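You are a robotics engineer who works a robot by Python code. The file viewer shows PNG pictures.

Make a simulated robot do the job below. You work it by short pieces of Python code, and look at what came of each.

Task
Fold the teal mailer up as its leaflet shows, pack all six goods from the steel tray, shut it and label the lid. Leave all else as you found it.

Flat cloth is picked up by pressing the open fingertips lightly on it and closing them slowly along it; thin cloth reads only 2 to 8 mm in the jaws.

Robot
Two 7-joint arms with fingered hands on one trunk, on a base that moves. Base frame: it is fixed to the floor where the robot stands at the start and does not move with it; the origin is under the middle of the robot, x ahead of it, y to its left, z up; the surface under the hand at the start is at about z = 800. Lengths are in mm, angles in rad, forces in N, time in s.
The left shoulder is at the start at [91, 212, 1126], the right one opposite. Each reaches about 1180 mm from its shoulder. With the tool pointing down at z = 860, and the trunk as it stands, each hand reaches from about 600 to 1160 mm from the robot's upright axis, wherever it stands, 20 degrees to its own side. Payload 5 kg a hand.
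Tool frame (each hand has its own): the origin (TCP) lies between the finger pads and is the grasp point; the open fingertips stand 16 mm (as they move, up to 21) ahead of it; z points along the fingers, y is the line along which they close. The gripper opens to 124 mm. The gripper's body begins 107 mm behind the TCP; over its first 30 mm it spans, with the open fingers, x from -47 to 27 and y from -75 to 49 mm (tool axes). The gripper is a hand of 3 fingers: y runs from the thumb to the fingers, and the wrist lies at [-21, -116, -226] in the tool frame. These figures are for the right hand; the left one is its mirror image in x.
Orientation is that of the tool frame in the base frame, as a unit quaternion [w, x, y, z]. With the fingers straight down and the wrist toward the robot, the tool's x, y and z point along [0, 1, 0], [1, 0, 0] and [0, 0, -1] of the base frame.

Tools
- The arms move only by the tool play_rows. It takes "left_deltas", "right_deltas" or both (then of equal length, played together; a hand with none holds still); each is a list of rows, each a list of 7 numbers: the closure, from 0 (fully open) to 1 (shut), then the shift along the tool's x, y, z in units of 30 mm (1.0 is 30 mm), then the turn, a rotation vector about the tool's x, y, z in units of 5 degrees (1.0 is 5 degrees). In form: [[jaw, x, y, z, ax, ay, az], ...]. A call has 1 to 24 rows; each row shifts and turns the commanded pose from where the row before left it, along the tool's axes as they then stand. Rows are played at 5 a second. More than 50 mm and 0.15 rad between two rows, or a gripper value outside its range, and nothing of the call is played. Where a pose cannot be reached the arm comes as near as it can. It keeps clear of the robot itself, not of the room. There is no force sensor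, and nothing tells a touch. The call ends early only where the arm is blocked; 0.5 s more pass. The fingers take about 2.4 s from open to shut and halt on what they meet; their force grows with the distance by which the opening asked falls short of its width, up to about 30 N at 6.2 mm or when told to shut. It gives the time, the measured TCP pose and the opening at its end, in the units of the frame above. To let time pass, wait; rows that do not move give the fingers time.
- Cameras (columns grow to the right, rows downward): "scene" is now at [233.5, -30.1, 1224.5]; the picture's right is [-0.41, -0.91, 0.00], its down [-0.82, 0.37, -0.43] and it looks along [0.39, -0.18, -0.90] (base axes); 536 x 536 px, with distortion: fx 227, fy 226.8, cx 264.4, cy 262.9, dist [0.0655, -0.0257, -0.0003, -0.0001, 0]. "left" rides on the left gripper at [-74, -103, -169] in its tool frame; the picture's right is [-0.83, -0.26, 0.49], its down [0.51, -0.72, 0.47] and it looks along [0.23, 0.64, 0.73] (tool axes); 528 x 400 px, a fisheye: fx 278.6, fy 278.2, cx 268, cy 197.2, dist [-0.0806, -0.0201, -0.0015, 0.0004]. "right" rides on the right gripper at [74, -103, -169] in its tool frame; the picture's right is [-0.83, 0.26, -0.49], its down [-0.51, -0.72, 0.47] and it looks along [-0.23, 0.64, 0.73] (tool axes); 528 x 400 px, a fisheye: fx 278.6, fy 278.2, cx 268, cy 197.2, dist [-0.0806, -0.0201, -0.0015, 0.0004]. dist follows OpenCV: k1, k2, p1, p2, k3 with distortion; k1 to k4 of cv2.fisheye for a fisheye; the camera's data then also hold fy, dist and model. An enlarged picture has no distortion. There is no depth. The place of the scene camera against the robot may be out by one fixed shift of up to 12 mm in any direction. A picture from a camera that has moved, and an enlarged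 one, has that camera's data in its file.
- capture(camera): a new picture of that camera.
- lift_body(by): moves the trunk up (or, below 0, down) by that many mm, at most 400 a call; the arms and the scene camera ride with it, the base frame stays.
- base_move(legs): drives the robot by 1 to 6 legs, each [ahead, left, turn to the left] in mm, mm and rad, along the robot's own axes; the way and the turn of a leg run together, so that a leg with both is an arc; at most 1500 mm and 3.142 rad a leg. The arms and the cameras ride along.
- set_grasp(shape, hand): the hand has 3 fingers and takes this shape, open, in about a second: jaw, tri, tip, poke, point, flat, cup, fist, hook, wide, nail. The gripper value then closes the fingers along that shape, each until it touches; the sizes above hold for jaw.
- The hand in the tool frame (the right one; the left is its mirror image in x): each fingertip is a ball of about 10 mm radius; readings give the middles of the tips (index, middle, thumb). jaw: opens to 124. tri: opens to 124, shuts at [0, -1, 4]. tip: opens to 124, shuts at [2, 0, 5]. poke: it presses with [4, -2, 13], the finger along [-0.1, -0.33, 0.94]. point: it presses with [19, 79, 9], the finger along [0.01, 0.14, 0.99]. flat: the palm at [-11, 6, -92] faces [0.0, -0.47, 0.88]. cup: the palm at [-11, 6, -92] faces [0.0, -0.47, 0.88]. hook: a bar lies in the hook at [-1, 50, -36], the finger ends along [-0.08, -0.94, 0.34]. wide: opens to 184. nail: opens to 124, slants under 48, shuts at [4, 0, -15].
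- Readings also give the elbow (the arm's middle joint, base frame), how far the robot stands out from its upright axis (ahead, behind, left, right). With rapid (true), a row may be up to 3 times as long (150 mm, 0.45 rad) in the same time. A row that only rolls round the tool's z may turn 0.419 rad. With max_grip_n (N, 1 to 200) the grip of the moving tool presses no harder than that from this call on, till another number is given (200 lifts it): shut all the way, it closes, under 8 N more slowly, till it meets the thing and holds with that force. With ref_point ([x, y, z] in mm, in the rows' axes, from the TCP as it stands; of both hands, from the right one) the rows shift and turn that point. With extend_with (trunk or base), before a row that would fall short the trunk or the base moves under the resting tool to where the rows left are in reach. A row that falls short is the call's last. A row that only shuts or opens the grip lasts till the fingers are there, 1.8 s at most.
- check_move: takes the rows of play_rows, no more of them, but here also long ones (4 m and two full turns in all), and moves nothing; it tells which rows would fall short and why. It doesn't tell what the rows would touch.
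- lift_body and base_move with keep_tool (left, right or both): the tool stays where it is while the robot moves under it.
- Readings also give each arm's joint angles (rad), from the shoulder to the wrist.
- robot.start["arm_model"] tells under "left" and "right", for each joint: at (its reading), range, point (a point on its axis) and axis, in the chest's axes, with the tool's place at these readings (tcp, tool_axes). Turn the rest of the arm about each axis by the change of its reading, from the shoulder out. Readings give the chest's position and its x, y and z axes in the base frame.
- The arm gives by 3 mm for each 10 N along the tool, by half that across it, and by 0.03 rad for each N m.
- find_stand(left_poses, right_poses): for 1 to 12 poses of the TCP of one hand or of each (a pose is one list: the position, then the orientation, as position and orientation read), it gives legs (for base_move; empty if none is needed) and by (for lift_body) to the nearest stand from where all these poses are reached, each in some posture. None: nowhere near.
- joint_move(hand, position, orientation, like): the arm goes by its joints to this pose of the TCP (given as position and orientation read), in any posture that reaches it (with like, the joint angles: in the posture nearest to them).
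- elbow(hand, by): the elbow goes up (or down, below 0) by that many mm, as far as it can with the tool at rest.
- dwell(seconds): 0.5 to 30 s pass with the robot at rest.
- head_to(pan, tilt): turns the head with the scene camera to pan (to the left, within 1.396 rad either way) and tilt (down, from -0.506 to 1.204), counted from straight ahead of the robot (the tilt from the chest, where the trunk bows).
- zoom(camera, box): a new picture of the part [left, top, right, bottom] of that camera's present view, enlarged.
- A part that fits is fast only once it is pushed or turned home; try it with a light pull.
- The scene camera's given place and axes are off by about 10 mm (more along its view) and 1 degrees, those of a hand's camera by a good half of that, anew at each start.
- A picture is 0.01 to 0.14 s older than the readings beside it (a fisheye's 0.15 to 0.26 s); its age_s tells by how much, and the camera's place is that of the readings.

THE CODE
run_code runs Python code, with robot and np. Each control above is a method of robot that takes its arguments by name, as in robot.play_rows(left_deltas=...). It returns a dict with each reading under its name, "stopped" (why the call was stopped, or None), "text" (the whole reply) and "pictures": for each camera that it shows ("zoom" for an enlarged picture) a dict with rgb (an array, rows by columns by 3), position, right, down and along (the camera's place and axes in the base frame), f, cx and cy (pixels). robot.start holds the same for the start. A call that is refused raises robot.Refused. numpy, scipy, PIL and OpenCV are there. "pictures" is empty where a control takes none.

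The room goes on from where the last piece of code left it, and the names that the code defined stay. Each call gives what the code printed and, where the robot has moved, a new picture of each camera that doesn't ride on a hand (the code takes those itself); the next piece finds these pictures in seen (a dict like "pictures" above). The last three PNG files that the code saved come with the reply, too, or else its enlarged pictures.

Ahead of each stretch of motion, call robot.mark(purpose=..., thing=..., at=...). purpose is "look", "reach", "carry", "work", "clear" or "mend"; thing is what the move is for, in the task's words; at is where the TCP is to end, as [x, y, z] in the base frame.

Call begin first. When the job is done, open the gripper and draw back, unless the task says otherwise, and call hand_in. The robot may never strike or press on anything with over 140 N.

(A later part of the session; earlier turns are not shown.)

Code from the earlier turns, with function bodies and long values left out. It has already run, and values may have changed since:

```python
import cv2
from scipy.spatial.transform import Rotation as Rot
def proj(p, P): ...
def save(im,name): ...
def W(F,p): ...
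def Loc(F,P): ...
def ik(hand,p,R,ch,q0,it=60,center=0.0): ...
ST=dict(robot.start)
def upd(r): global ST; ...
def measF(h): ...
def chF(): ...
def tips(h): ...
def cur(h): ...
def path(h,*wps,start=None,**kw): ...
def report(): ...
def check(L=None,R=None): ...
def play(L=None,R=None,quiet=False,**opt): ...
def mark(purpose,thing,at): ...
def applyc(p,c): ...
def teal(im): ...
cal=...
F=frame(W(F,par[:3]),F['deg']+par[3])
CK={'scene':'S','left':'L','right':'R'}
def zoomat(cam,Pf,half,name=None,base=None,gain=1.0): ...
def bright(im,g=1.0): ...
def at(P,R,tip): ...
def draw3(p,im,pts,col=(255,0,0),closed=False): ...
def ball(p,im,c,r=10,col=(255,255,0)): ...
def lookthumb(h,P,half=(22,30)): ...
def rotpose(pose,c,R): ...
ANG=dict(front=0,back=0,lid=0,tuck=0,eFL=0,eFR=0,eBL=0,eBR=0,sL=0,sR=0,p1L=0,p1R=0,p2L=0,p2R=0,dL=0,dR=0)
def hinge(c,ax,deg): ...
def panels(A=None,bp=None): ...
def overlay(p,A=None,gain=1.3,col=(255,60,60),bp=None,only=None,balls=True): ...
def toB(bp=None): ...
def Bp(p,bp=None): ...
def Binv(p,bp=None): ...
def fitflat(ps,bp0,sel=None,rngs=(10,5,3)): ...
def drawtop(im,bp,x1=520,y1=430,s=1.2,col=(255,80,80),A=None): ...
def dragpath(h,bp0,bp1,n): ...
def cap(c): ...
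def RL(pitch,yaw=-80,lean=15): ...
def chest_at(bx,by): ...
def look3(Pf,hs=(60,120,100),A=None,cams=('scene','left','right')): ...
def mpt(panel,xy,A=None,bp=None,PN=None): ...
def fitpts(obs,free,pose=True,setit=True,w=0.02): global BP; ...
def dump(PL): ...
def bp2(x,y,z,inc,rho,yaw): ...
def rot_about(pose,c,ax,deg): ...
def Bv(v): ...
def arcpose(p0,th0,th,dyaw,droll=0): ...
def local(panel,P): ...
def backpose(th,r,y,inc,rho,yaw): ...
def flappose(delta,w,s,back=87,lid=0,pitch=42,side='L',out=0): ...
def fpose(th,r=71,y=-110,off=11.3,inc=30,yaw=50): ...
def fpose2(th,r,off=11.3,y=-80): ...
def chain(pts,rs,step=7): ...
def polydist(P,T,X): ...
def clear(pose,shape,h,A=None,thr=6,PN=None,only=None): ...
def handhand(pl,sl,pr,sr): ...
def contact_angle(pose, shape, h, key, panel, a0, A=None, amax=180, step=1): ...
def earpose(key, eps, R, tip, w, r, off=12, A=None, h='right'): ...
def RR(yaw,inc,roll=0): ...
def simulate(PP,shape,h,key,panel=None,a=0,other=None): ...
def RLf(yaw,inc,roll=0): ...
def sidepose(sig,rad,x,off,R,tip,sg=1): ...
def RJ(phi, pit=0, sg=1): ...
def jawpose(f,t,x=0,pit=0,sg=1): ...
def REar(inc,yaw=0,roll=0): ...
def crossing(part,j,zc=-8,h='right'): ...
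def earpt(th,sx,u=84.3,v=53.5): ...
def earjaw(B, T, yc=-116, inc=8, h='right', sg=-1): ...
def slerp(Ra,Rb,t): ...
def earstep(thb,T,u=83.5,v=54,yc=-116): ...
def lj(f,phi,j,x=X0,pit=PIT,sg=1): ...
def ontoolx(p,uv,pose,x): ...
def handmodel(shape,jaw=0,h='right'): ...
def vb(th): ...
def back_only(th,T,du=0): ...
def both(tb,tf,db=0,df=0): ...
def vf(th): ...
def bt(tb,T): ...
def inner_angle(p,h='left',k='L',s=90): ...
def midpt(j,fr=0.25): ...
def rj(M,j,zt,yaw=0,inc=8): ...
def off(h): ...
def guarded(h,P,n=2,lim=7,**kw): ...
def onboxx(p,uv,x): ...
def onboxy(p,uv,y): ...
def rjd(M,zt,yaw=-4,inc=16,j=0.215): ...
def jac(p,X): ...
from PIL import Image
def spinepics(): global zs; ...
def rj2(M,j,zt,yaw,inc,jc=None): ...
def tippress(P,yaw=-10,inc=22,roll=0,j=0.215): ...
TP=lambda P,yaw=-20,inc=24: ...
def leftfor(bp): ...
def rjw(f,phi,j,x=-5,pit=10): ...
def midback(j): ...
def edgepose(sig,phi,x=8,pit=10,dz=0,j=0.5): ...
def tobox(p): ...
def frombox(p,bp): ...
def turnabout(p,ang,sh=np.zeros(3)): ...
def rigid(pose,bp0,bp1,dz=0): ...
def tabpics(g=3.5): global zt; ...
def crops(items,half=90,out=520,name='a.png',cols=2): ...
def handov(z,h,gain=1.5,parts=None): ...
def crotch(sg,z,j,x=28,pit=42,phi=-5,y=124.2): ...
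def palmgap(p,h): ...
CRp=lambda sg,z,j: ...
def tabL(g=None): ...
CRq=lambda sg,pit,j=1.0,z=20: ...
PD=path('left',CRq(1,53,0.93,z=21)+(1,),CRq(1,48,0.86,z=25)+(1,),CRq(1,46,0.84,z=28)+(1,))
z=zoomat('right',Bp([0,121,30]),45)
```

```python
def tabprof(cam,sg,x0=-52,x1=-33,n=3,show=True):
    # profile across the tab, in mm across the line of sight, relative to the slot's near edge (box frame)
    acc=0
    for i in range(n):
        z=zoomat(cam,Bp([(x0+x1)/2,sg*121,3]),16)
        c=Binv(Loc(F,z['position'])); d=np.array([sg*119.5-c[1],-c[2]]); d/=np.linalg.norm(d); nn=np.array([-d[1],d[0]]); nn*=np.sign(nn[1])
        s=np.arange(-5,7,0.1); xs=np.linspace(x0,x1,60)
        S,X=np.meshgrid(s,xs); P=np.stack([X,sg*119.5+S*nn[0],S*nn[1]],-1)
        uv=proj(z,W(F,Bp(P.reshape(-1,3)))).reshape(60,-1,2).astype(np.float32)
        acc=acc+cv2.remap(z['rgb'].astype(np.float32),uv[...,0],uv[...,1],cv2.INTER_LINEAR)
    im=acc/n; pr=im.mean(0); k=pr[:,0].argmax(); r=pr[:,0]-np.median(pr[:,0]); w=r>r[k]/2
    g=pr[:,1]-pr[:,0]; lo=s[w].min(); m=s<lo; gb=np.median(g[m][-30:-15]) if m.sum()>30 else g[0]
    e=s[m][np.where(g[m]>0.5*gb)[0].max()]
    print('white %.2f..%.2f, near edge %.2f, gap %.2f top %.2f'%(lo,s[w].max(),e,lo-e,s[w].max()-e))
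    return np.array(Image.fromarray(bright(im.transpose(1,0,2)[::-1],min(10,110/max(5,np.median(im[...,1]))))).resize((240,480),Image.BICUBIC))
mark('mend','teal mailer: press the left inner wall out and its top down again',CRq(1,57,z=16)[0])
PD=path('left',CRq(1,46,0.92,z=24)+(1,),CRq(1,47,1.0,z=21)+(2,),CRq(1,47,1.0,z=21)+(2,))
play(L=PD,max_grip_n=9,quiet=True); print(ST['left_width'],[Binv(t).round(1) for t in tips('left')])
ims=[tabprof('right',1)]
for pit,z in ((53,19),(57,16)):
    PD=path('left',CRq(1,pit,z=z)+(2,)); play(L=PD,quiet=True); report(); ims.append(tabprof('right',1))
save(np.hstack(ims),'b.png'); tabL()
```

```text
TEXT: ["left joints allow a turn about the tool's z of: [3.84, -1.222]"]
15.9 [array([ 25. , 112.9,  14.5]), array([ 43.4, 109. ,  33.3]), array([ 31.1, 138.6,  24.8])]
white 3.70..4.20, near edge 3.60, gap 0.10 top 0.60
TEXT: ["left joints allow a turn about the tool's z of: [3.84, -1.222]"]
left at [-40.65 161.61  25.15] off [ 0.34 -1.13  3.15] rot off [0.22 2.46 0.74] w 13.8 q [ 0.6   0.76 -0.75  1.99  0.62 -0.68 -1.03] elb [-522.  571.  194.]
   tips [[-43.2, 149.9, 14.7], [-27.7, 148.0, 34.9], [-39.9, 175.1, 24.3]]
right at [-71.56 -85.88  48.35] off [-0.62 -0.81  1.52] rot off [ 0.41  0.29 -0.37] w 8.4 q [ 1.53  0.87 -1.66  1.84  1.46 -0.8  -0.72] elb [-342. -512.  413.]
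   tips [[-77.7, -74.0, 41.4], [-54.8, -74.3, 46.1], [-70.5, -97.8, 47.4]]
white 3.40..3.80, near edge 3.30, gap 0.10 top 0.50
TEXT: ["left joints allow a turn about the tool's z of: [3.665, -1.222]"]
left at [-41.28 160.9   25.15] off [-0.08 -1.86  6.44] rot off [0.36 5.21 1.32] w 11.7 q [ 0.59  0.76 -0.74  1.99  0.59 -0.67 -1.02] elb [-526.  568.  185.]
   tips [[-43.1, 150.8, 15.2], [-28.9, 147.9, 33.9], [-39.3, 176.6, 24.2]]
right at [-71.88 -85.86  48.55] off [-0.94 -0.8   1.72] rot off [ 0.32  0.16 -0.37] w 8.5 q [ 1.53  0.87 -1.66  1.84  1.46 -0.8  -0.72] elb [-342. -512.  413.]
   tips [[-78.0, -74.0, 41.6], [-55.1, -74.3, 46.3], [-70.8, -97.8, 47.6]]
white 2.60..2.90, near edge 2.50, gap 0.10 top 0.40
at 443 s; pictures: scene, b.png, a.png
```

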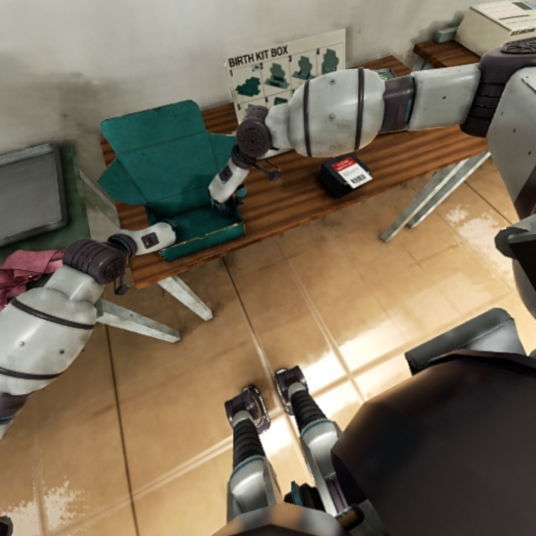

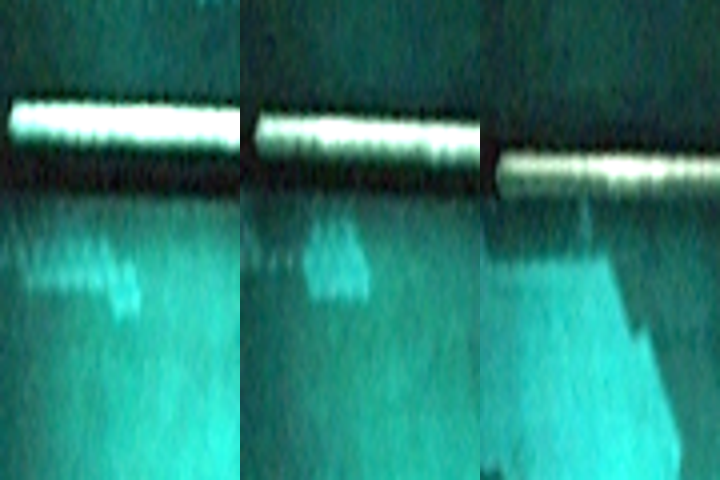

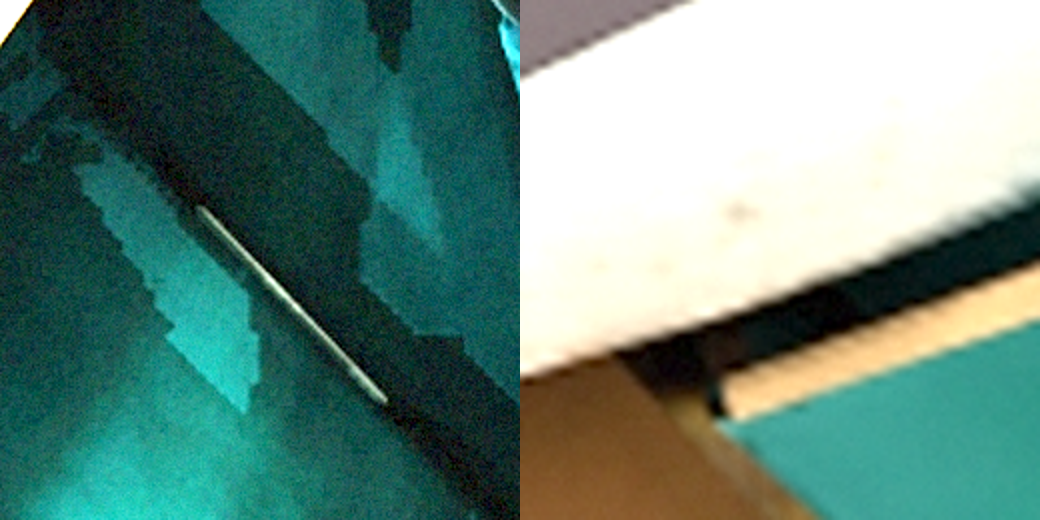

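```python
ims=ims[-1:]
for pit,z in ((58.5,13.5),(60,11)):
    PD=path('left',CRq(1,pit,z=z)+(1,)); play(L=PD,quiet=True); o=off('left'); print(o.round(1),np.degrees(Rot.from_matrix(measF('left')[1]@cur('left')[1].T).as_rotvec()).round(1),ST['left_width'],[Binv(t).round(1) for t in tips('left')]); ims.append(tabprof('right',1))
    if np.linalg.norm(o)>14: break
save(np.hstack(ims),'b.png'); tabL()
z=zoomat('left',Bp([-55,124,84]),45); save(bright(z['rgb'],2.5),'c.png')
```

```text
TEXT: ["left joints allow a turn about the tool's z of: [3.665, -1.396]"]
[-2.2 -2.5 10.2] [0.9 6.1 1.5] 10.7 [array([ 24.8, 112.2,  16.2]), array([ 37.7, 109.2,  34.8]), array([ 28.5, 137.9,  25.6])]
white 3.00..3.40, near edge 2.90, gap 0.10 top 0.50
TEXT: ["left joints allow a turn about the tool's z of: [3.491, -1.396]"]
[-0.  -3.5 13. ] [0.4 6.2 1.4] 10.6 [array([ 26.1, 111.8,  17.4]), array([ 39.6, 108.3,  35.2]), array([ 30.6, 138.6,  26. ])]
white 3.70..4.00, near edge 3.60, gap 0.10 top 0.40
at 444 s; pictures: scene, b.png, a.png, c.png
```

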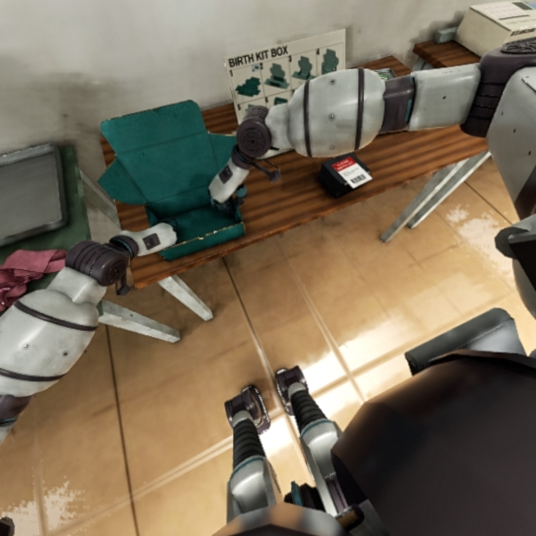

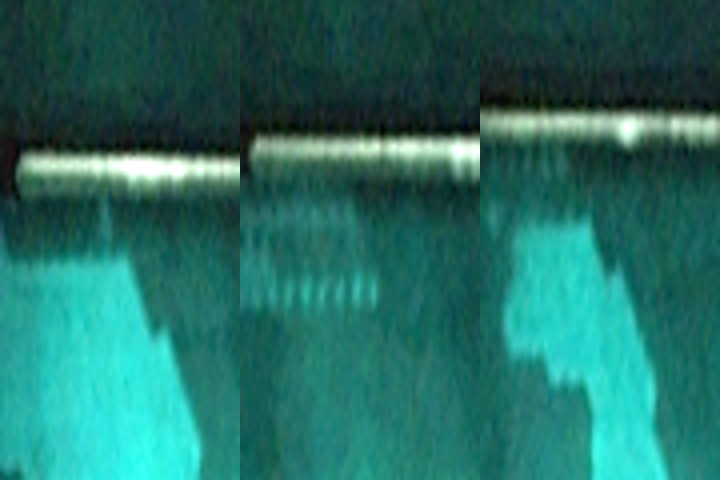

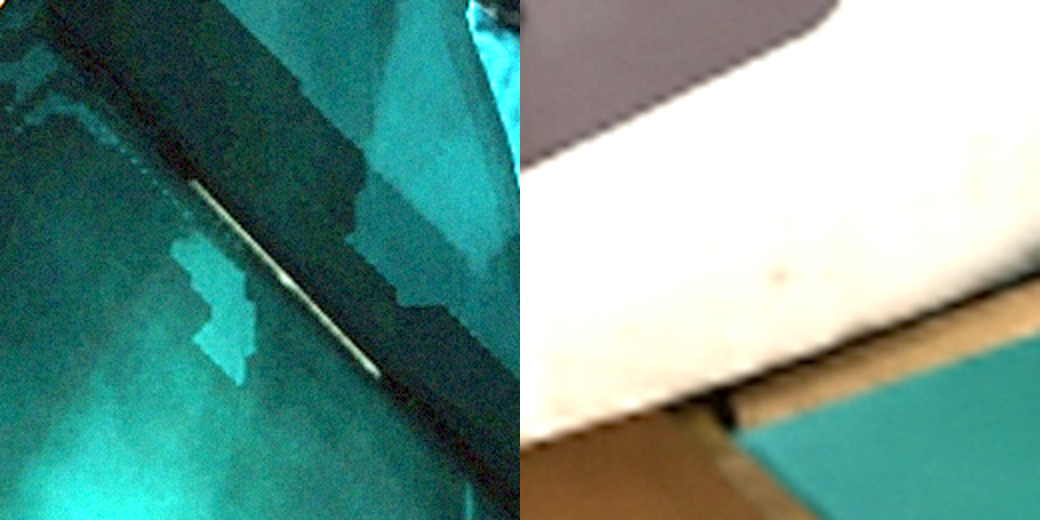

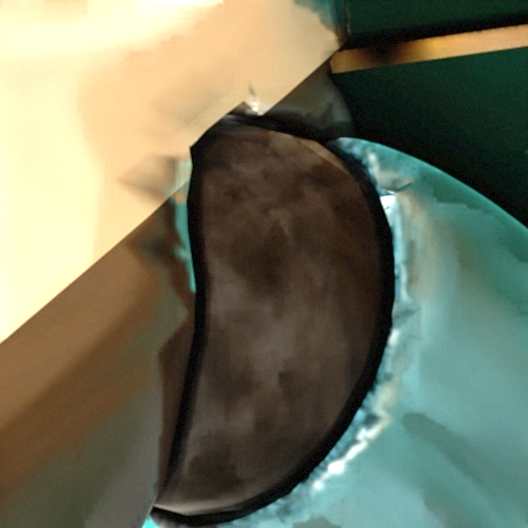

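```python
ims=ims[-1:]
play(L=path('left',(None,None,1.0,4)),max_grip_n=25,quiet=True); print(ST['left_width'],[Binv(t).round(1) for t in tips('left')],off('left')); ims.append(tabprof('right',1))
upd(robot.dwell(seconds=2)); ims.append(tabprof('right',1))
play(L=path('left',(None,None,0.88,3)),max_grip_n=25,quiet=True); print(ST['left_width'],[Binv(t).round(1) for t in tips('left')],off('left')); ims.append(tabprof('right',1))
save(np.hstack(ims),'b.png'); tabL()
for p1 in (50,60,70,80,90):
    z=seen['scene']; z=applyc(z,cal[CK['scene']]) if p1==50 else z0; z0=z
    a=proj(z,W(F,mpt('p1L',(-78.5,209.4),{'p1L':p1}))); b=proj(z,W(F,mpt('p1L',(-78.5,216),{'p1L':p1}))); print(p1,np.degrees(np.arctan2(a[1]-b[1],b[0]-a[0])).round(1))
```

```text
TEXT: ["left joints allow a turn about the tool's z of: [3.491, -1.396]"]
7.3 [array([ 26.9, 113.2,  16.9]), array([ 40.4, 111.4,  37.4]), array([ 30.6, 137.3,  26.3])] [ 0.07 -3.34 13.26]
white 3.40..3.80, near edge 3.30, gap 0.10 top 0.50
white 3.40..3.80, near edge 3.30, gap 0.10 top 0.50
TEXT: ["left joints allow a turn about the tool's z of: [3.491, -1.396]"]
14.2 [array([ 24.5, 109.5,  15.7]), array([ 37.7, 107.1,  35.5]), array([ 28.1, 139.7,  24.2])] [-2.64 -4.76 12.16]
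white 3.20..3.50, near edge 1.90, gap 1.30 top 1.60
50 50.3
60 40.4
70 32.4
80 25.7
90 19.9
at 448 s; pictures: scene, b.png, a.png
```

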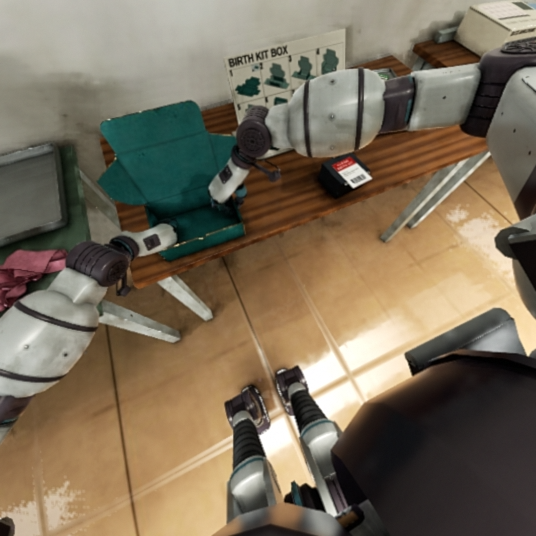

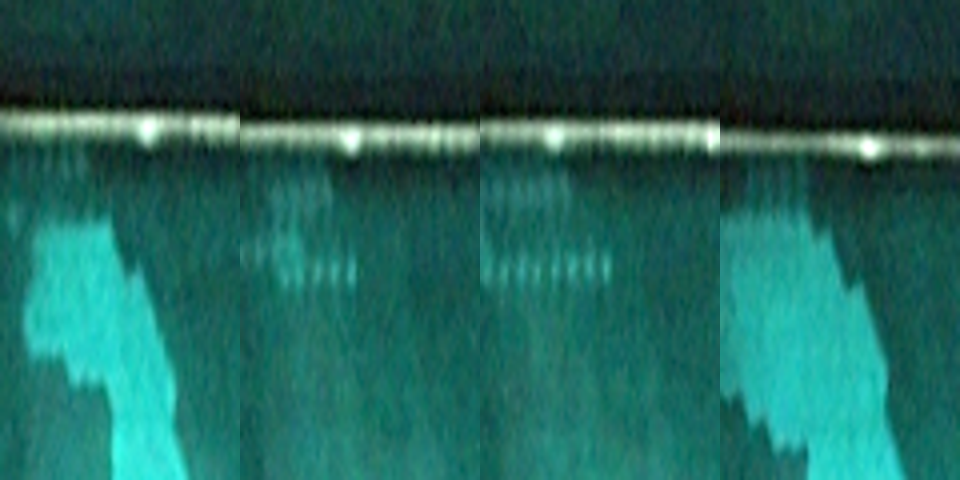

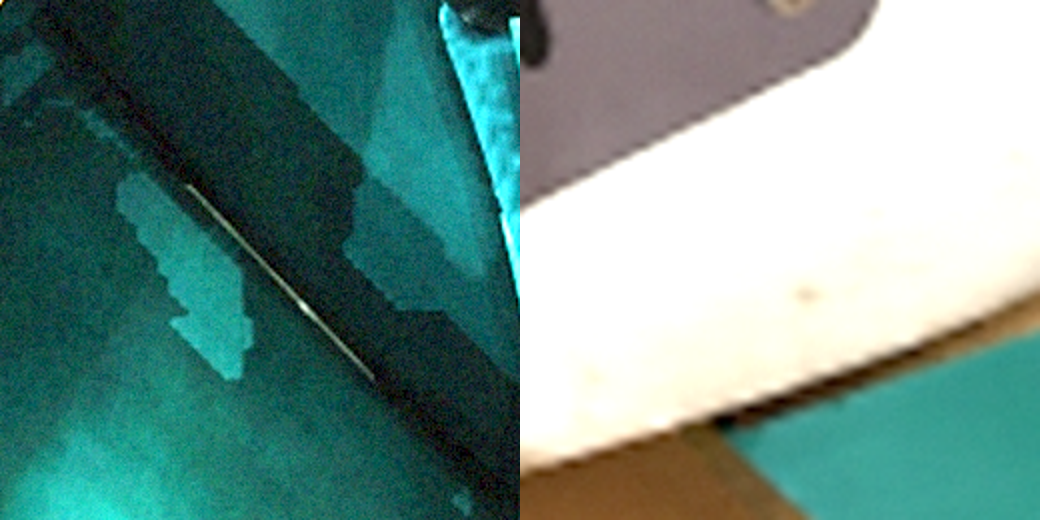

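```python
ims=ims[-1:]
for pit,z in ((57,16),(53.5,19.5),(50,23)):
    PD=path('left',CRq(1,pit,0.88,z=z)+(1,)); play(L=PD,quiet=True); o=off('left'); print(o.round(1),np.degrees(Rot.from_matrix(measF('left')[1]@cur('left')[1].T).as_rotvec()).round(1),ST['left_width'],[Binv(t).round(1) for t in tips('left')]); ims.append(tabprof('right',1))
save(np.hstack(ims),'b.png'); tabL()
```

```text
TEXT: ["left joints allow a turn about the tool's z of: [3.665, -1.396]"]
[-2.  -3.7  8.9] [0.8 3.7 1.4] 16.6 [array([ 25.3, 110.5,  17.7]), array([ 38.7, 108.3,  37.4]), array([ 28. , 141. ,  25.4])]
white -4.30..0.50, near edge -4.40, gap 0.10 top 4.90
TEXT: ["left joints allow a turn about the tool's z of: [3.84, -1.222]"]
[-2.5 -2.2  2.2] [0.6 1.5 1.2] 15.2 [array([ 24.8, 111.9,  14.8]), array([ 38.6, 109.8,  34.2]), array([ 27.4, 141.4,  23.8])]
Traceback (most recent call last):
  File "code240", line 3, in <module>
    PD=path('left',CRq(1,pit,0.88,z=z)+(1,)); play(L=PD,quiet=True); o=off('left'); print(o.round(1),np.degrees(Rot.from_matrix(measF('left')[1]@cur('left')[1].T).as_rotvec()).round(1),ST['left_width'],[Binv(t).round(1) for t in tips('left')]); ims.append(tabprof('right',1))
                                                                                                                                                                                                                                                                ~~~~~~~^^^^^^^^^^^
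  File "code237", line 13, in tabprof
    e=s[m][np.where(g[m]>0.5*gb)[0].max()]
           ~~~~~~~~~~~~~~~~~~~~~~~~~~~~^^
ValueError: zero-size array to reduction operation maximum which has no identity
at 449 s; pictures: scene, 1458_zoom.png, 1460_zoom.png, 1462_zoom.png
```

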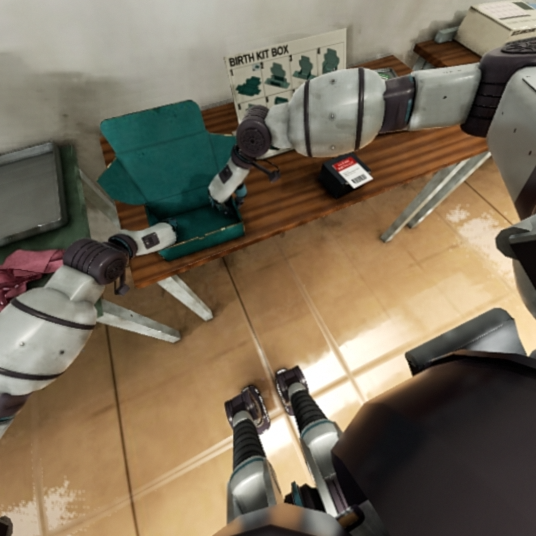

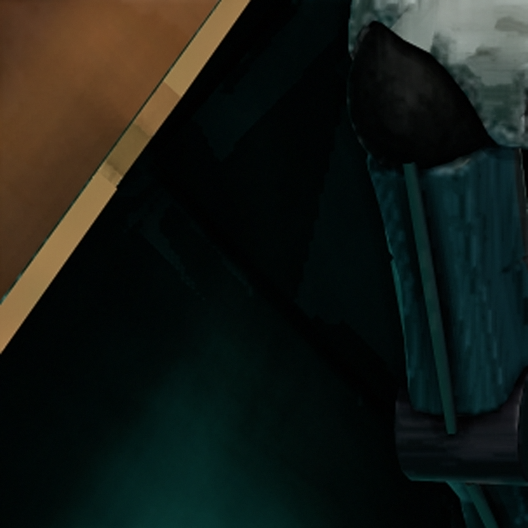

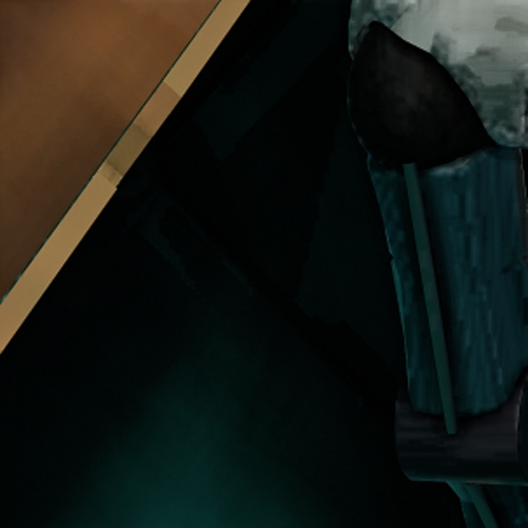

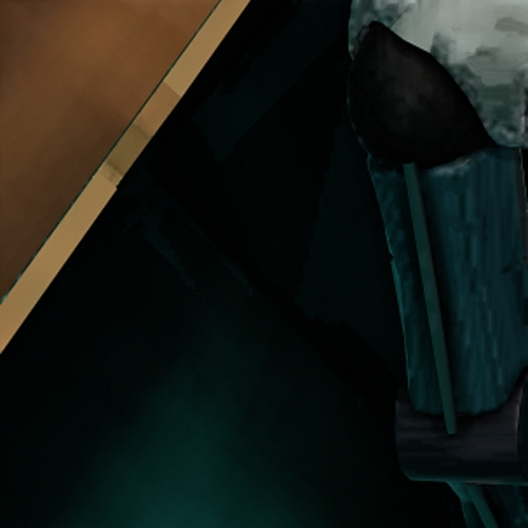

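```python
PD=path('left',CRq(1,50,0.86,z=24)+(1,),CRq(1,46,0.82,z=30)+(1,)); play(L=PD)
print([Binv(t).round(1) for t in tips('left')])
tabL()
z=zoomat('right',Bp([0,121,30]),45); save(bright(z['rgb'],4),'b.png')
```

```text
TEXT: ["left joints allow a turn about the tool's z of: [3.84, -1.222]"]
t 450.0
left at [-40.9  161.74  32.35] off [-0.3  -0.95 -1.11] rot off [-0.3  -0.13  0.12] w 20.8 q [ 0.66  0.78 -0.77  1.99  0.71 -0.73 -1.01] elb [-506.  572.  199.]
   tips [[-43.5, 142.7, 21.6], [-25.8, 141.2, 38.5], [-38.7, 183.9, 31.3]]
right at [-70.59 -86.01  49.75] off [ 0.35 -0.94  2.92] rot off [0.28 0.09 0.22] w 8.4 q [ 1.53  0.88 -1.65  1.84  1.47 -0.8  -0.74] elb [-341. -511.  416.]
   tips [[-76.8, -74.3, 42.8], [-54.2, -74.1, 48.2], [-69.4, -97.9, 48.8]]
[array([ 26.5, 104.7,  21.6]), array([ 44.2, 103.2,  38.5]), array([ 31.3, 145.9,  31.3])]
at 450 s; pictures: scene, a.png, b.png
```

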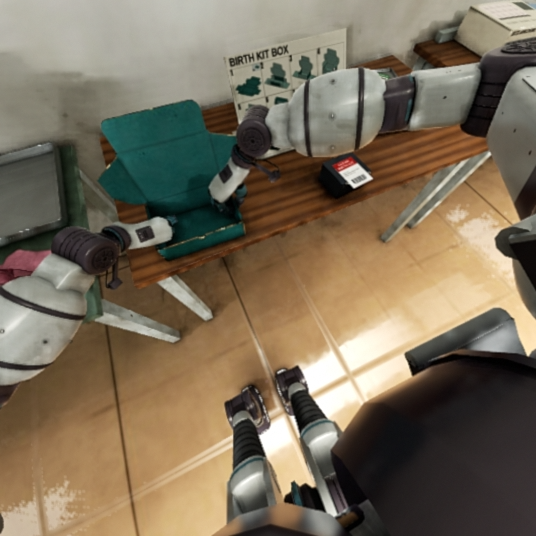

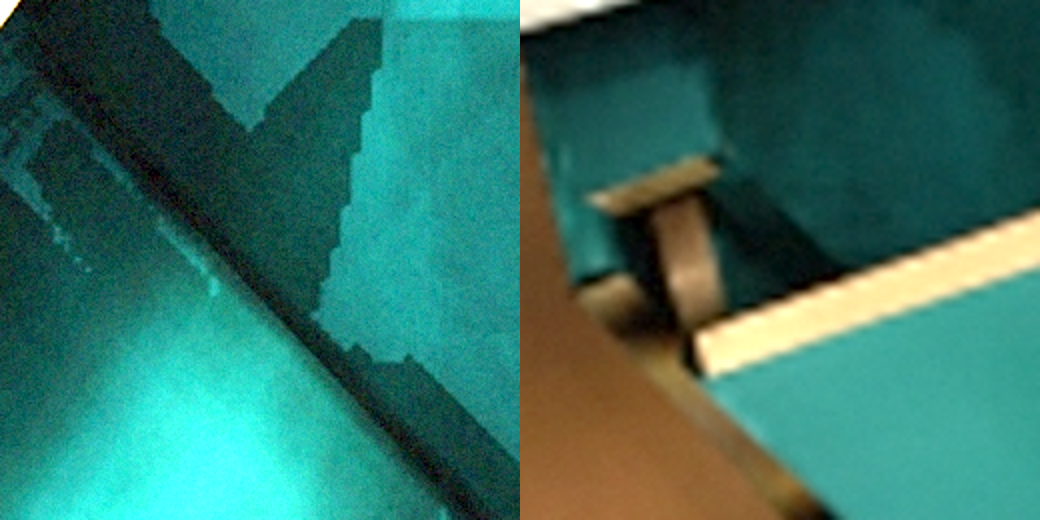

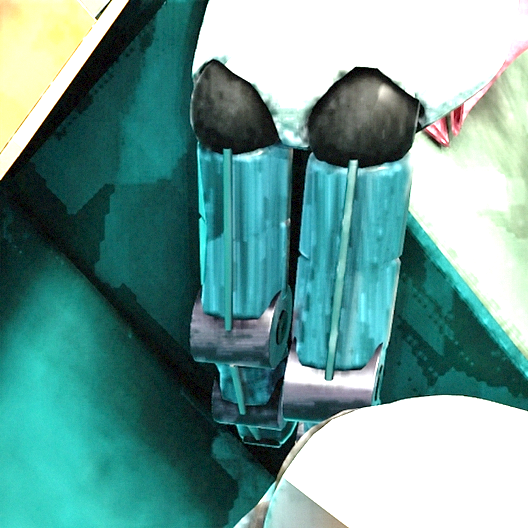

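```python
ANG.update(p1L=90,p2L=90)
hl=crotch(1,60,0.86,x=0,pit=15,phi=0,y=125)
PLh=path('left',hl,(None,None,0.95,1),(None,None,1.0,2),wmax=0.12)
for p in PLh: print({k:v for k,v in clear(p,'jaw','left',thr=3).items()})
hv=CRq(-1,46,0.89,z=27)
PRh=path('right',(cur('right')[0]+[0,0,1],None,0.90,1),hv,(None,None,0.95,1),CRq(-1,47,1.0,z=21)+(2,),wmax=0.11)
check(PLh); check(None,PRh+[CRq(-1,53,z=19),CRq(-1,60,z=11)])
q=np.array(ST['right_joint angles']); ch=chF()
for p in PRh+[CRq(-1,53,z=19),CRq(-1,60,z=11)]:
    q,e,m,J=ik('right',p[0],p[1],ch,q); M=handmodel('jaw',p[2],'right')
    print(q.round(2),round(m,2),[Binv(p[0]+p[1]@M[k][0,:3]).round().tolist() for k in ('idx','mid','th')],{k:v for k,v in clear(p,'jaw','right',thr=8).items() if k.split('-')[1] not in('inR','sR','eBR','eFR')})
```

```text
{'idx-inL': 2.3}
{'idx-inL': 2.0, 'mid-inL': 2.9}
{'idx-inL': 1.6, 'mid-inL': 2.2}
{'idx-inL': 1.2, 'mid-inL': 1.6}
{'idx-inL': 0.8, 'mid-inL': 0.9}
{'idx-inL': -4.6, 'mid-inL': -4.5, 'th-sL': -0.9}
{'idx-eFL': 1.6, 'idx-inL': -6.1, 'mid-eBL': 1.5, 'mid-inL': -6.1, 'th-eBL': 2.3, 'th-sL': -2.5}
{'idx-eFL': 0.1, 'idx-sL': 2.0, 'idx-inL': -7.6, 'mid-eBL': 0.0, 'mid-sL': 2.0, 'mid-inL': -7.6, 'th-eFL': 2.3, 'th-eBL': 1.2, 'th-sL': -4.0}
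every row is in reach
left fingertips at the last pose, as now bent (base frame): [[533.0, 99.0, 860.0], [556.0, 93.0, 866.0], [551.0, 138.0, 863.0]]
every row is in reach
right fingertips at the last pose, as now bent (base frame): [[505.0, -121.0, 806.0], [516.0, -123.0, 827.0], [502.0, -144.0, 815.0]]
[ 1.53  0.87 -1.66  1.84  1.45 -0.8  -0.72] 0.67 [[-8.0, -108.0, 39.0], [16.0, -107.0, 43.0], [-0.0, -141.0, 46.0]] {}
[ 1.52  0.89 -1.66  1.88  1.33 -0.73 -0.68] 0.63 [[-2.0, -108.0, 36.0], [21.0, -107.0, 42.0], [5.0, -141.0, 43.0]] {}
[ 1.49  0.91 -1.67  1.92  1.18 -0.66 -0.64] 0.6 [[4.0, -108.0, 33.0], [26.0, -107.0, 41.0], [11.0, -141.0, 40.0]] {}
[ 1.46  0.93 -1.66  1.95  1.02 -0.6  -0.58] 0.57 [[10.0, -109.0, 29.0], [31.0, -107.0, 40.0], [16.0, -142.0, 38.0]] {}
[ 1.4   0.95 -1.63  1.97  0.84 -0.55 -0.51] 0.55 [[16.0, -109.0, 26.0], [35.0, -107.0, 39.0], [22.0, -142.0, 35.0]] {}
[ 1.33  0.96 -1.59  1.98  0.65 -0.5  -0.45] 0.53 [[22.0, -109.0, 23.0], [40.0, -107.0, 38.0], [27.0, -142.0, 32.0]] {}
[ 1.23  0.97 -1.52  1.98  0.46 -0.46 -0.39] 0.53 [[28.0, -109.0, 20.0], [44.0, -107.0, 37.0], [32.0, -143.0, 29.0]] {'palm-p1R': -0.6}
[ 1.23  0.97 -1.52  1.98  0.46 -0.46 -0.39] 0.53 [[27.0, -113.0, 20.0], [44.0, -111.0, 37.0], [32.0, -139.0, 29.0]] {'palm-p1R': -0.6}
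[ 1.22  0.97 -1.51  1.98  0.43 -0.46 -0.39] 0.53 [[28.0, -114.0, 17.0], [44.0, -113.0, 35.0], [32.0, -137.0, 26.0]] {'idx-base': 7.2, 'palm-p1R': -3.9}
[ 1.2   0.97 -1.5   1.98  0.41 -0.45 -0.38] 0.54 [[28.0, -116.0, 14.0], [44.0, -114.0, 32.0], [32.0, -136.0, 23.0]] {'idx-base': 4.3, 'idx-table': 7.3, 'palm-p1R': -7.7}
[ 1.08  0.97 -1.41  1.98  0.21 -0.43 -0.33] 0.53 [[28.0, -116.0, 12.0], [43.0, -114.0, 31.0], [32.0, -136.0, 21.0]] {'idx-base': 1.8, 'idx-table': 4.8, 'palm-front': 1.8, 'palm-p1R': -16.7}
[ 0.92  0.95 -1.28  1.97 -0.04 -0.38 -0.27] 0.54 [[29.0, -116.0, 3.0], [41.0, -114.0, 24.0], [32.0, -136.0, 12.0]] {'idx-base': -6.8, 'idx-table': -3.8, 'th-base': 5.9, 'th-table': 5.5, 'palm-front': -6.5, 'palm-p1R': -16.1}
at 450 s; pictures: scene
```

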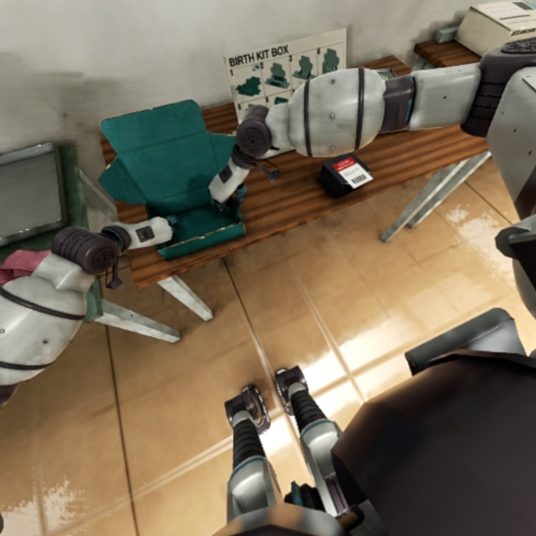

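```python
mark('reach','teal mailer: steady it by the left wall',hl[0])
play(L=PLh,max_grip_n=5,quiet=True); print(ST['left_width'],[Binv(t).round(1) for t in tips('left')])
tabL()
mark('work','teal mailer: press the right inner wall out and its top down',PRh[-1][0])
play(R=PRh,max_grip_n=8); print([Binv(t).round(1) for t in tips('right')])
def tabR(name='b.png'):
    ims=[]
    for x in (-43,43):
        z=zoomat('left',Bp([x,-121,3]),16); u=np.clip(proj(z,W(F,Bp([x,-121,3]))).astype(int),130,398)
        c=z['rgb'][u[1]-130:u[1]+130,u[0]-130:u[0]+130]; ims.append(np.array(Image.fromarray(bright(c,min(8,110/max(8,np.percentile(c[...,1],35))))).resize((400,400),Image.BICUBIC)))
    z=zoomat('scene',Bp([-80,-123,82]),16); u=np.clip(proj(z,W(F,Bp([-80,-123,82]))).astype(int),60,476)
    ims.append(np.array(Image.fromarray(bright(z['rgb'][u[1]-60:u[1]+60,u[0]-60:u[0]+60],2)).resize((400,400),Image.BICUBIC)))
    save(np.hstack(ims),name)
tabR()
```

```text
TEXT: ["left joints allow a turn about the tool's z of: [3.316, -3.491]"]
7.5 [array([ -8.1, 111.6,  57.3]), array([ 14.3, 111.3,  63.3]), array([ -1. , 139. ,  60.4])]
TEXT: ["right joints allow a turn about the tool's z of: [1.571, -3.84]"]
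t 456.2
left at [-72.11 161.53  64.15] off [-0.81 -1.47 -0.68] rot off [-0.17  0.11 -0.1 ] w 7.8 q [ 0.86  0.77 -0.78  1.89  1.25 -1.11 -0.92] elb [-436.  570.  235.]
   tips [[-78.4, 149.1, 57.3], [-55.8, 149.2, 64.0], [-70.1, 175.0, 60.8]]
right at [-40.26 -86.68  27.55] off [0.39 0.03 3.15] rot off [ 0.1  -0.14  0.22] w 12.0 q [ 1.19  0.97 -1.48  1.98  0.44 -0.46 -0.41] elb [-422. -541.  340.]
   tips [[-43.8, -74.0, 16.9], [-26.4, -71.4, 36.4], [-39.0, -99.2, 26.8]]
[array([  26.2, -112. ,   16.9]), array([  43.6, -109.4,   36.4]), array([  31. , -137.2,   26.8])]
at 456 s; pictures: scene, a.png, b.png
```

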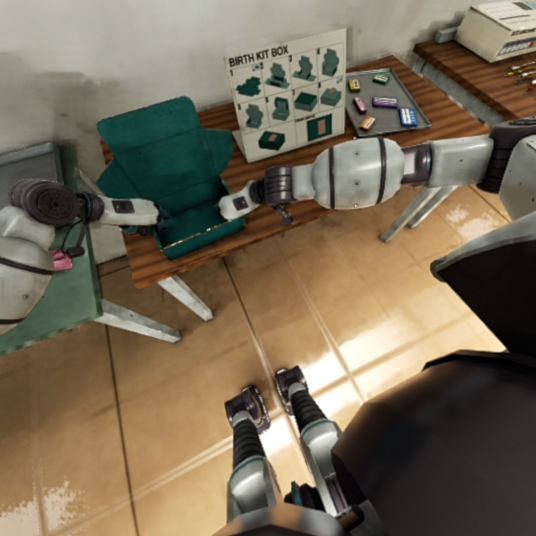

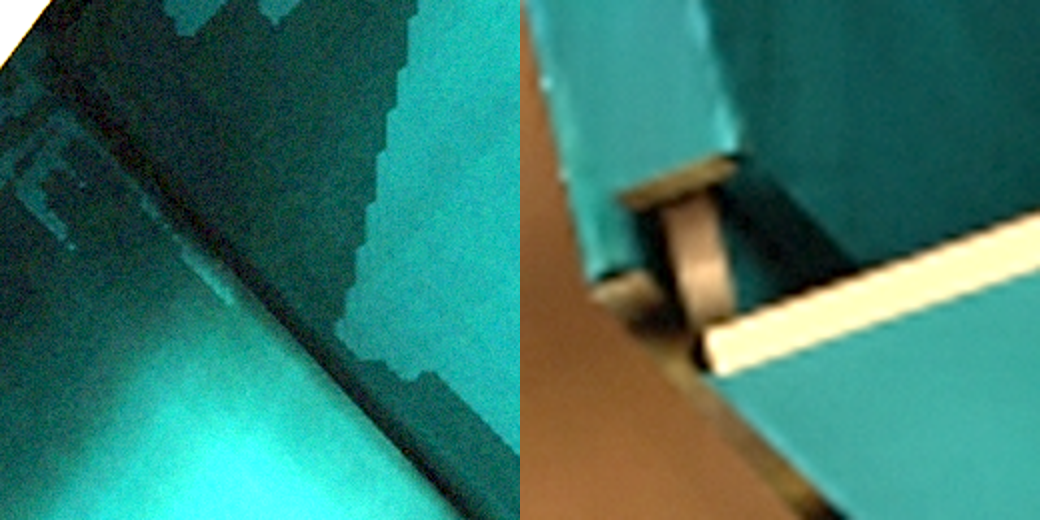

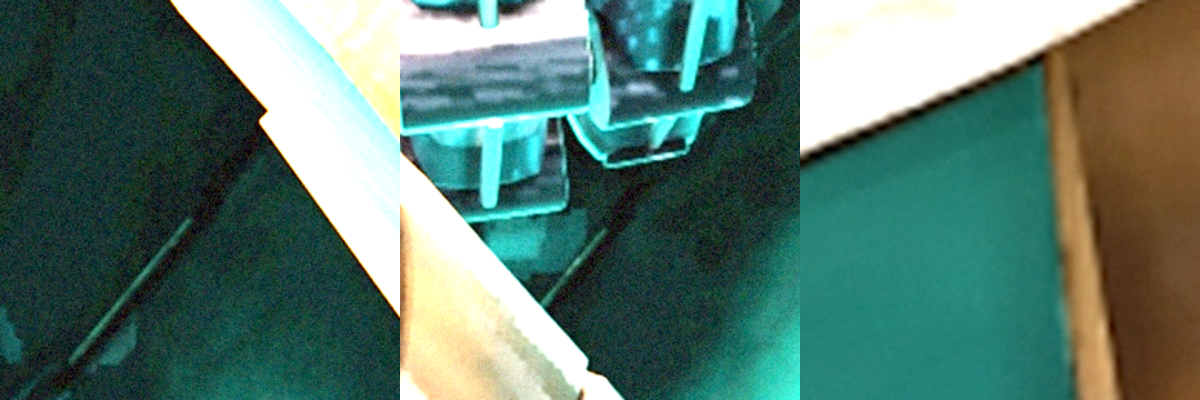

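```python
zd=zoomat('scene',Bp([0,0,50]),62); save(overlay(zd,gain=2,only=['base','front','back','sL','sR']),'a.png'); save(bright(zd['rgb'],2),'b.png')
zf=zoomat('right',Bp([-60,-110,50]),90); save(overlay(zf,gain=1.6,only=['base','front','sR'],balls=False),'c.png')
```

```text
at 456 s; pictures: a.png, b.png, c.png
```

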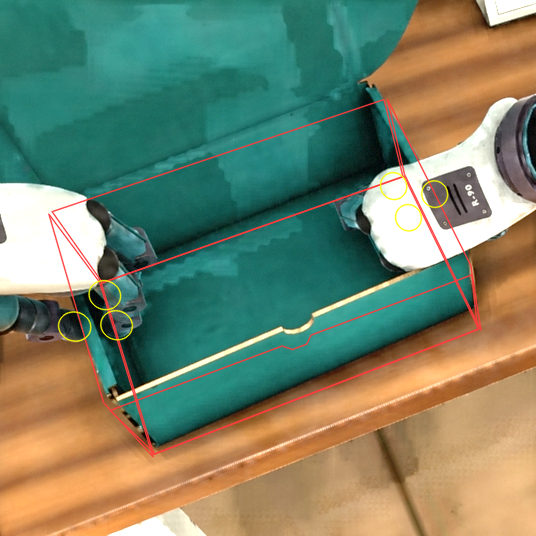

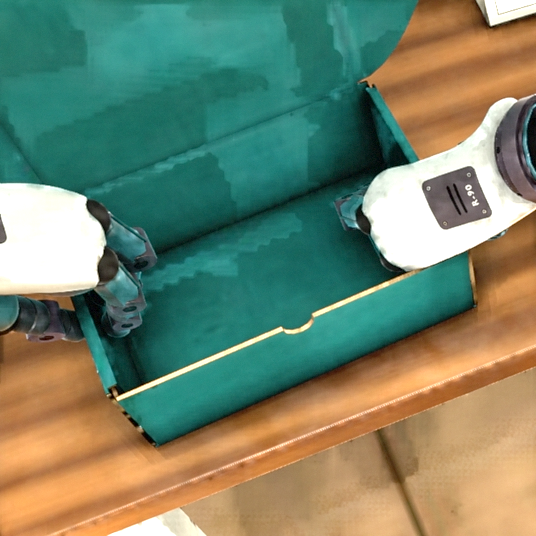

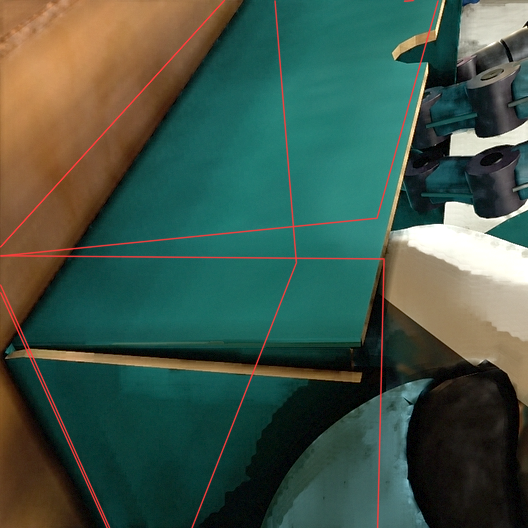

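```python
obs=[(zd,'front',(-162.3,125),(116,399)),(zd,'base',(-81,126),(157,446)),(zd,'sR',(-82.6,-127),(475,306)),(zd,'front',(-162.3,10),(283,329)),(zd,'front',(-162.3,-10),(312,315)),(zd,'back',(161.5,-117),(361,83)),(zd,'sR',(82.6,-209.4),(376,87)),(zd,'sL',(-82.6,209.4),(107,395)),
(zf,'sR',(-82.6,-127),(8,357)),(zf,'sR',(-82.6,-209.4),(361,378)),(zf,'front',(-162.3,-125),(364,344)),(zf,'front',(-162.3,-10),(427,64))]
fitpts(obs,['front','back','sR'],w=0.05)
save(overlay(zd,gain=2,only=['base','front','back','sL','sR']),'a.png'); save(overlay(zf,gain=1.6,only=['base','front','sR'],balls=False),'c.png')
print([Binv(t).round(1) for t in tips('left')],[Binv(t).round(1) for t in tips('right')])
```

```text
pose [-57.22  37.9    3.51] {'front': 84.8, 'back': 85.4, 'sR': 88.5} res [0.2 1.2 0.9 1.2 0.3 3.5 3.9 2.1 2.7 2.6 1.4 1.5]
[array([-14.3, 112.3,  57.3]), array([  8.2, 111. ,  64. ]), array([ -4.4, 137.6,  60.8])] [array([   6.5, -112.5,   16.9]), array([  24.1, -111. ,   36.4]), array([   9.8, -137.9,   26.8])]
at 456 s; pictures: a.png, c.png
```

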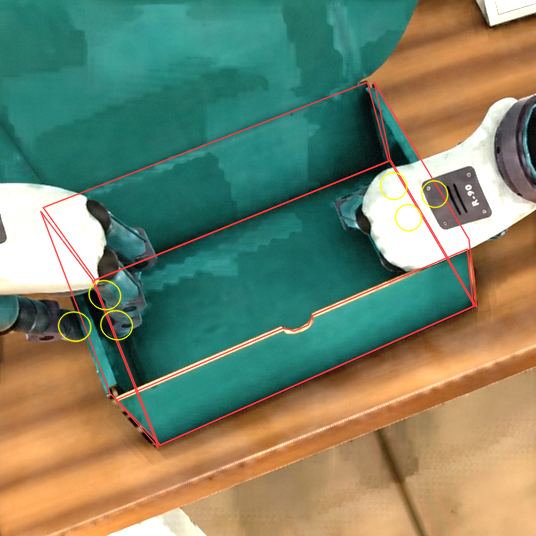

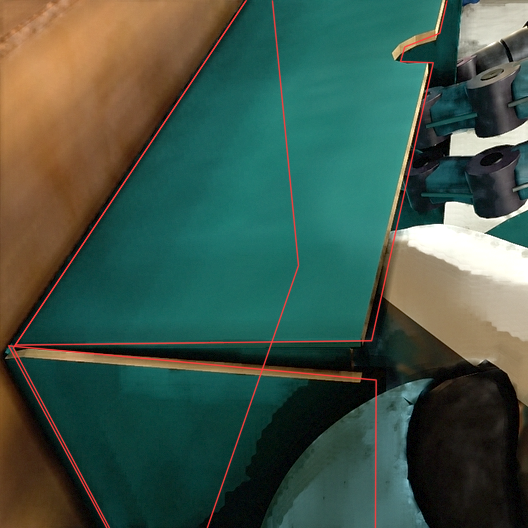

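```python
hl=crotch(1,8,0.88,x=-3,pit=15,phi=0,y=124.5)
PLh=path('left',(None,None,0.9,1),crotch(1,14,0.88,x=-3,pit=15,phi=0,y=124.5)+(2,),hl+(1,))
mark('mend','teal mailer: hold it down by its floor',hl[0])
play(L=PLh,max_grip_n=5,quiet=True); print(off('left'),[Binv(t).round(1) for t in tips('left')])
PRh=path('right',(cur('right')[0]+[0,0,4],None,0.89,1),CRq(-1,46,0.89,z=26)+(2,),(None,None,0.95,1),CRq(-1,47,1.0,z=21)+(2,))
if off('left')[2]>1.5:
    mark('work','teal mailer: press the right inner wall out and its top down',PRh[-1][0])
    play(R=PRh,max_grip_n=7); print([Binv(t).round(1) for t in tips('right')])
zd=zoomat('scene',Bp([0,0,50]),62); save(overlay(zd,gain=2,only=['base','front','back','sL','sR']),'a.png')
tabR()
```

```text
TEXT: ["left joints allow a turn about the tool's z of: [3.316, -3.665]"]
[-1.68 -3.33  6.22] [array([-13.3, 107.5,  14. ]), array([ 10.8, 103.8,  18.9]), array([ -5.5, 139.7,  15.7])]
TEXT: ["right joints allow a turn about the tool's z of: [1.571, -3.665]"]
t 460.2
left at [-71.12 160.67  19.45] off [-1.99 -1.23  6.62] rot off [-0.73  0.06 -0.19] w 14.2 q [ 0.81  0.74 -0.79  1.84  1.19 -1.04 -0.91] elb [-453.  562.  218.]
   tips [[-76.8, 144.1, 12.7], [-53.2, 144.3, 19.3], [-71.6, 179.1, 16.1]]
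right at [-20.87 -85.97  26.15] off [-0.59 -1.21  1.75] rot off [-0.05 -0.2   0.04] w 11.3 q [ 1.28  0.95 -1.57  1.92  0.57 -0.37 -0.53] elb [-399. -536.  357.]
   tips [[-24.5, -73.0, 16.6], [-7.5, -70.1, 34.2], [-17.6, -98.6, 25.0]]
[array([  25.9, -112.7,   16.6]), array([  43. , -110.8,   34.2]), array([  31.2, -138.6,   25. ])]
at 460 s; pictures: scene, a.png, b.png
```

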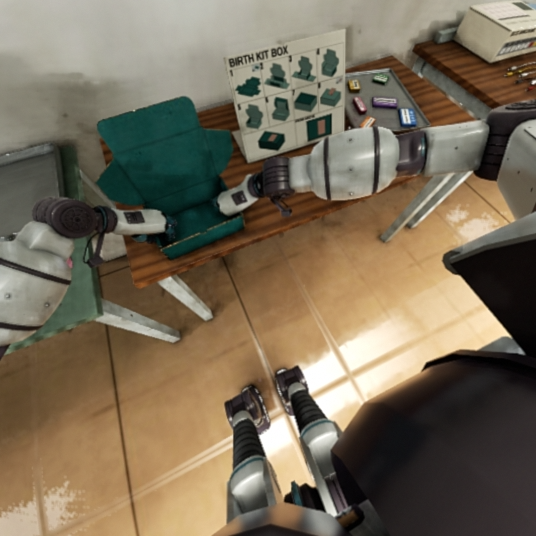

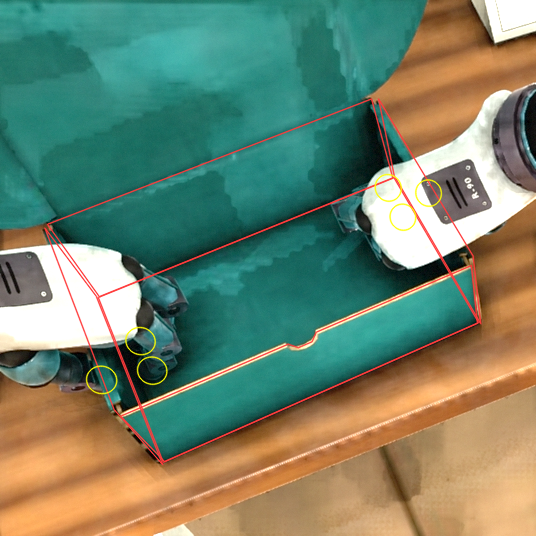

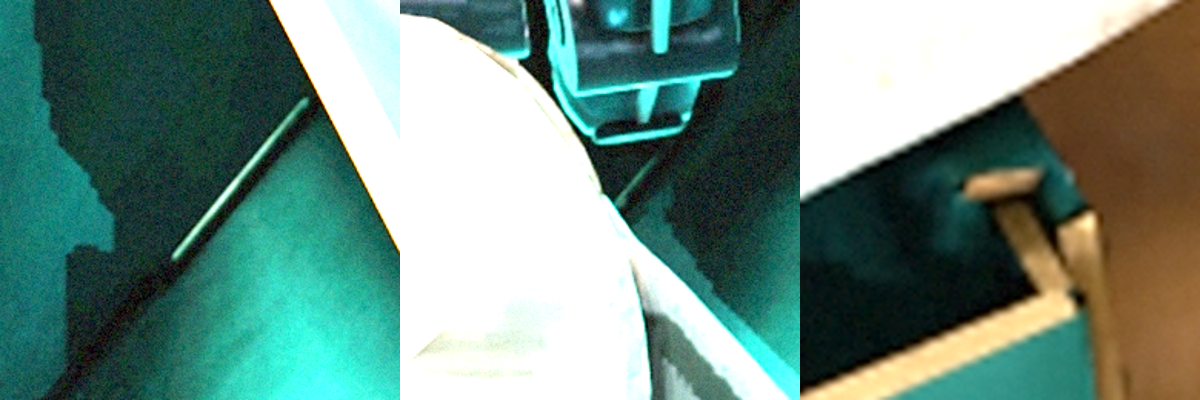

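```python
def roff(h): return np.degrees(Rot.from_matrix(measF(h)[1]@cur(h)[1].T).as_rotvec()).round(1)
for pit,z in ((53,20),(57,16.5)):
    PD=path('right',CRq(-1,pit,z=z)+(2,)); play(R=PD,quiet=True); o=off('right'); print(o.round(1),roff('right'),ST['right_width'],[Binv(t).round(1) for t in tips('right')])
    if np.linalg.norm(o)>12: break
tabR()
```

```text
TEXT: ["right joints allow a turn about the tool's z of: [1.571, -3.665]"]
[-1.4 -0.8  4.3] [-0.1  2.1 -0.5] 10.3 [array([  25.4, -112.2,   17.6]), array([  40.1, -111.7,   35.6]), array([  30.2, -138.8,   26.8])]
TEXT: ["right joints allow a turn about the tool's z of: [1.571, -3.84]"]
[-1.5 -0.6  8.2] [-1.   4.7 -1. ] 10.6 [array([  26.3, -112.9,   16.9]), array([  39.7, -111.5,   35.8]), array([  29.9, -138.7,   27.3])]
at 462 s; pictures: scene, b.png
```

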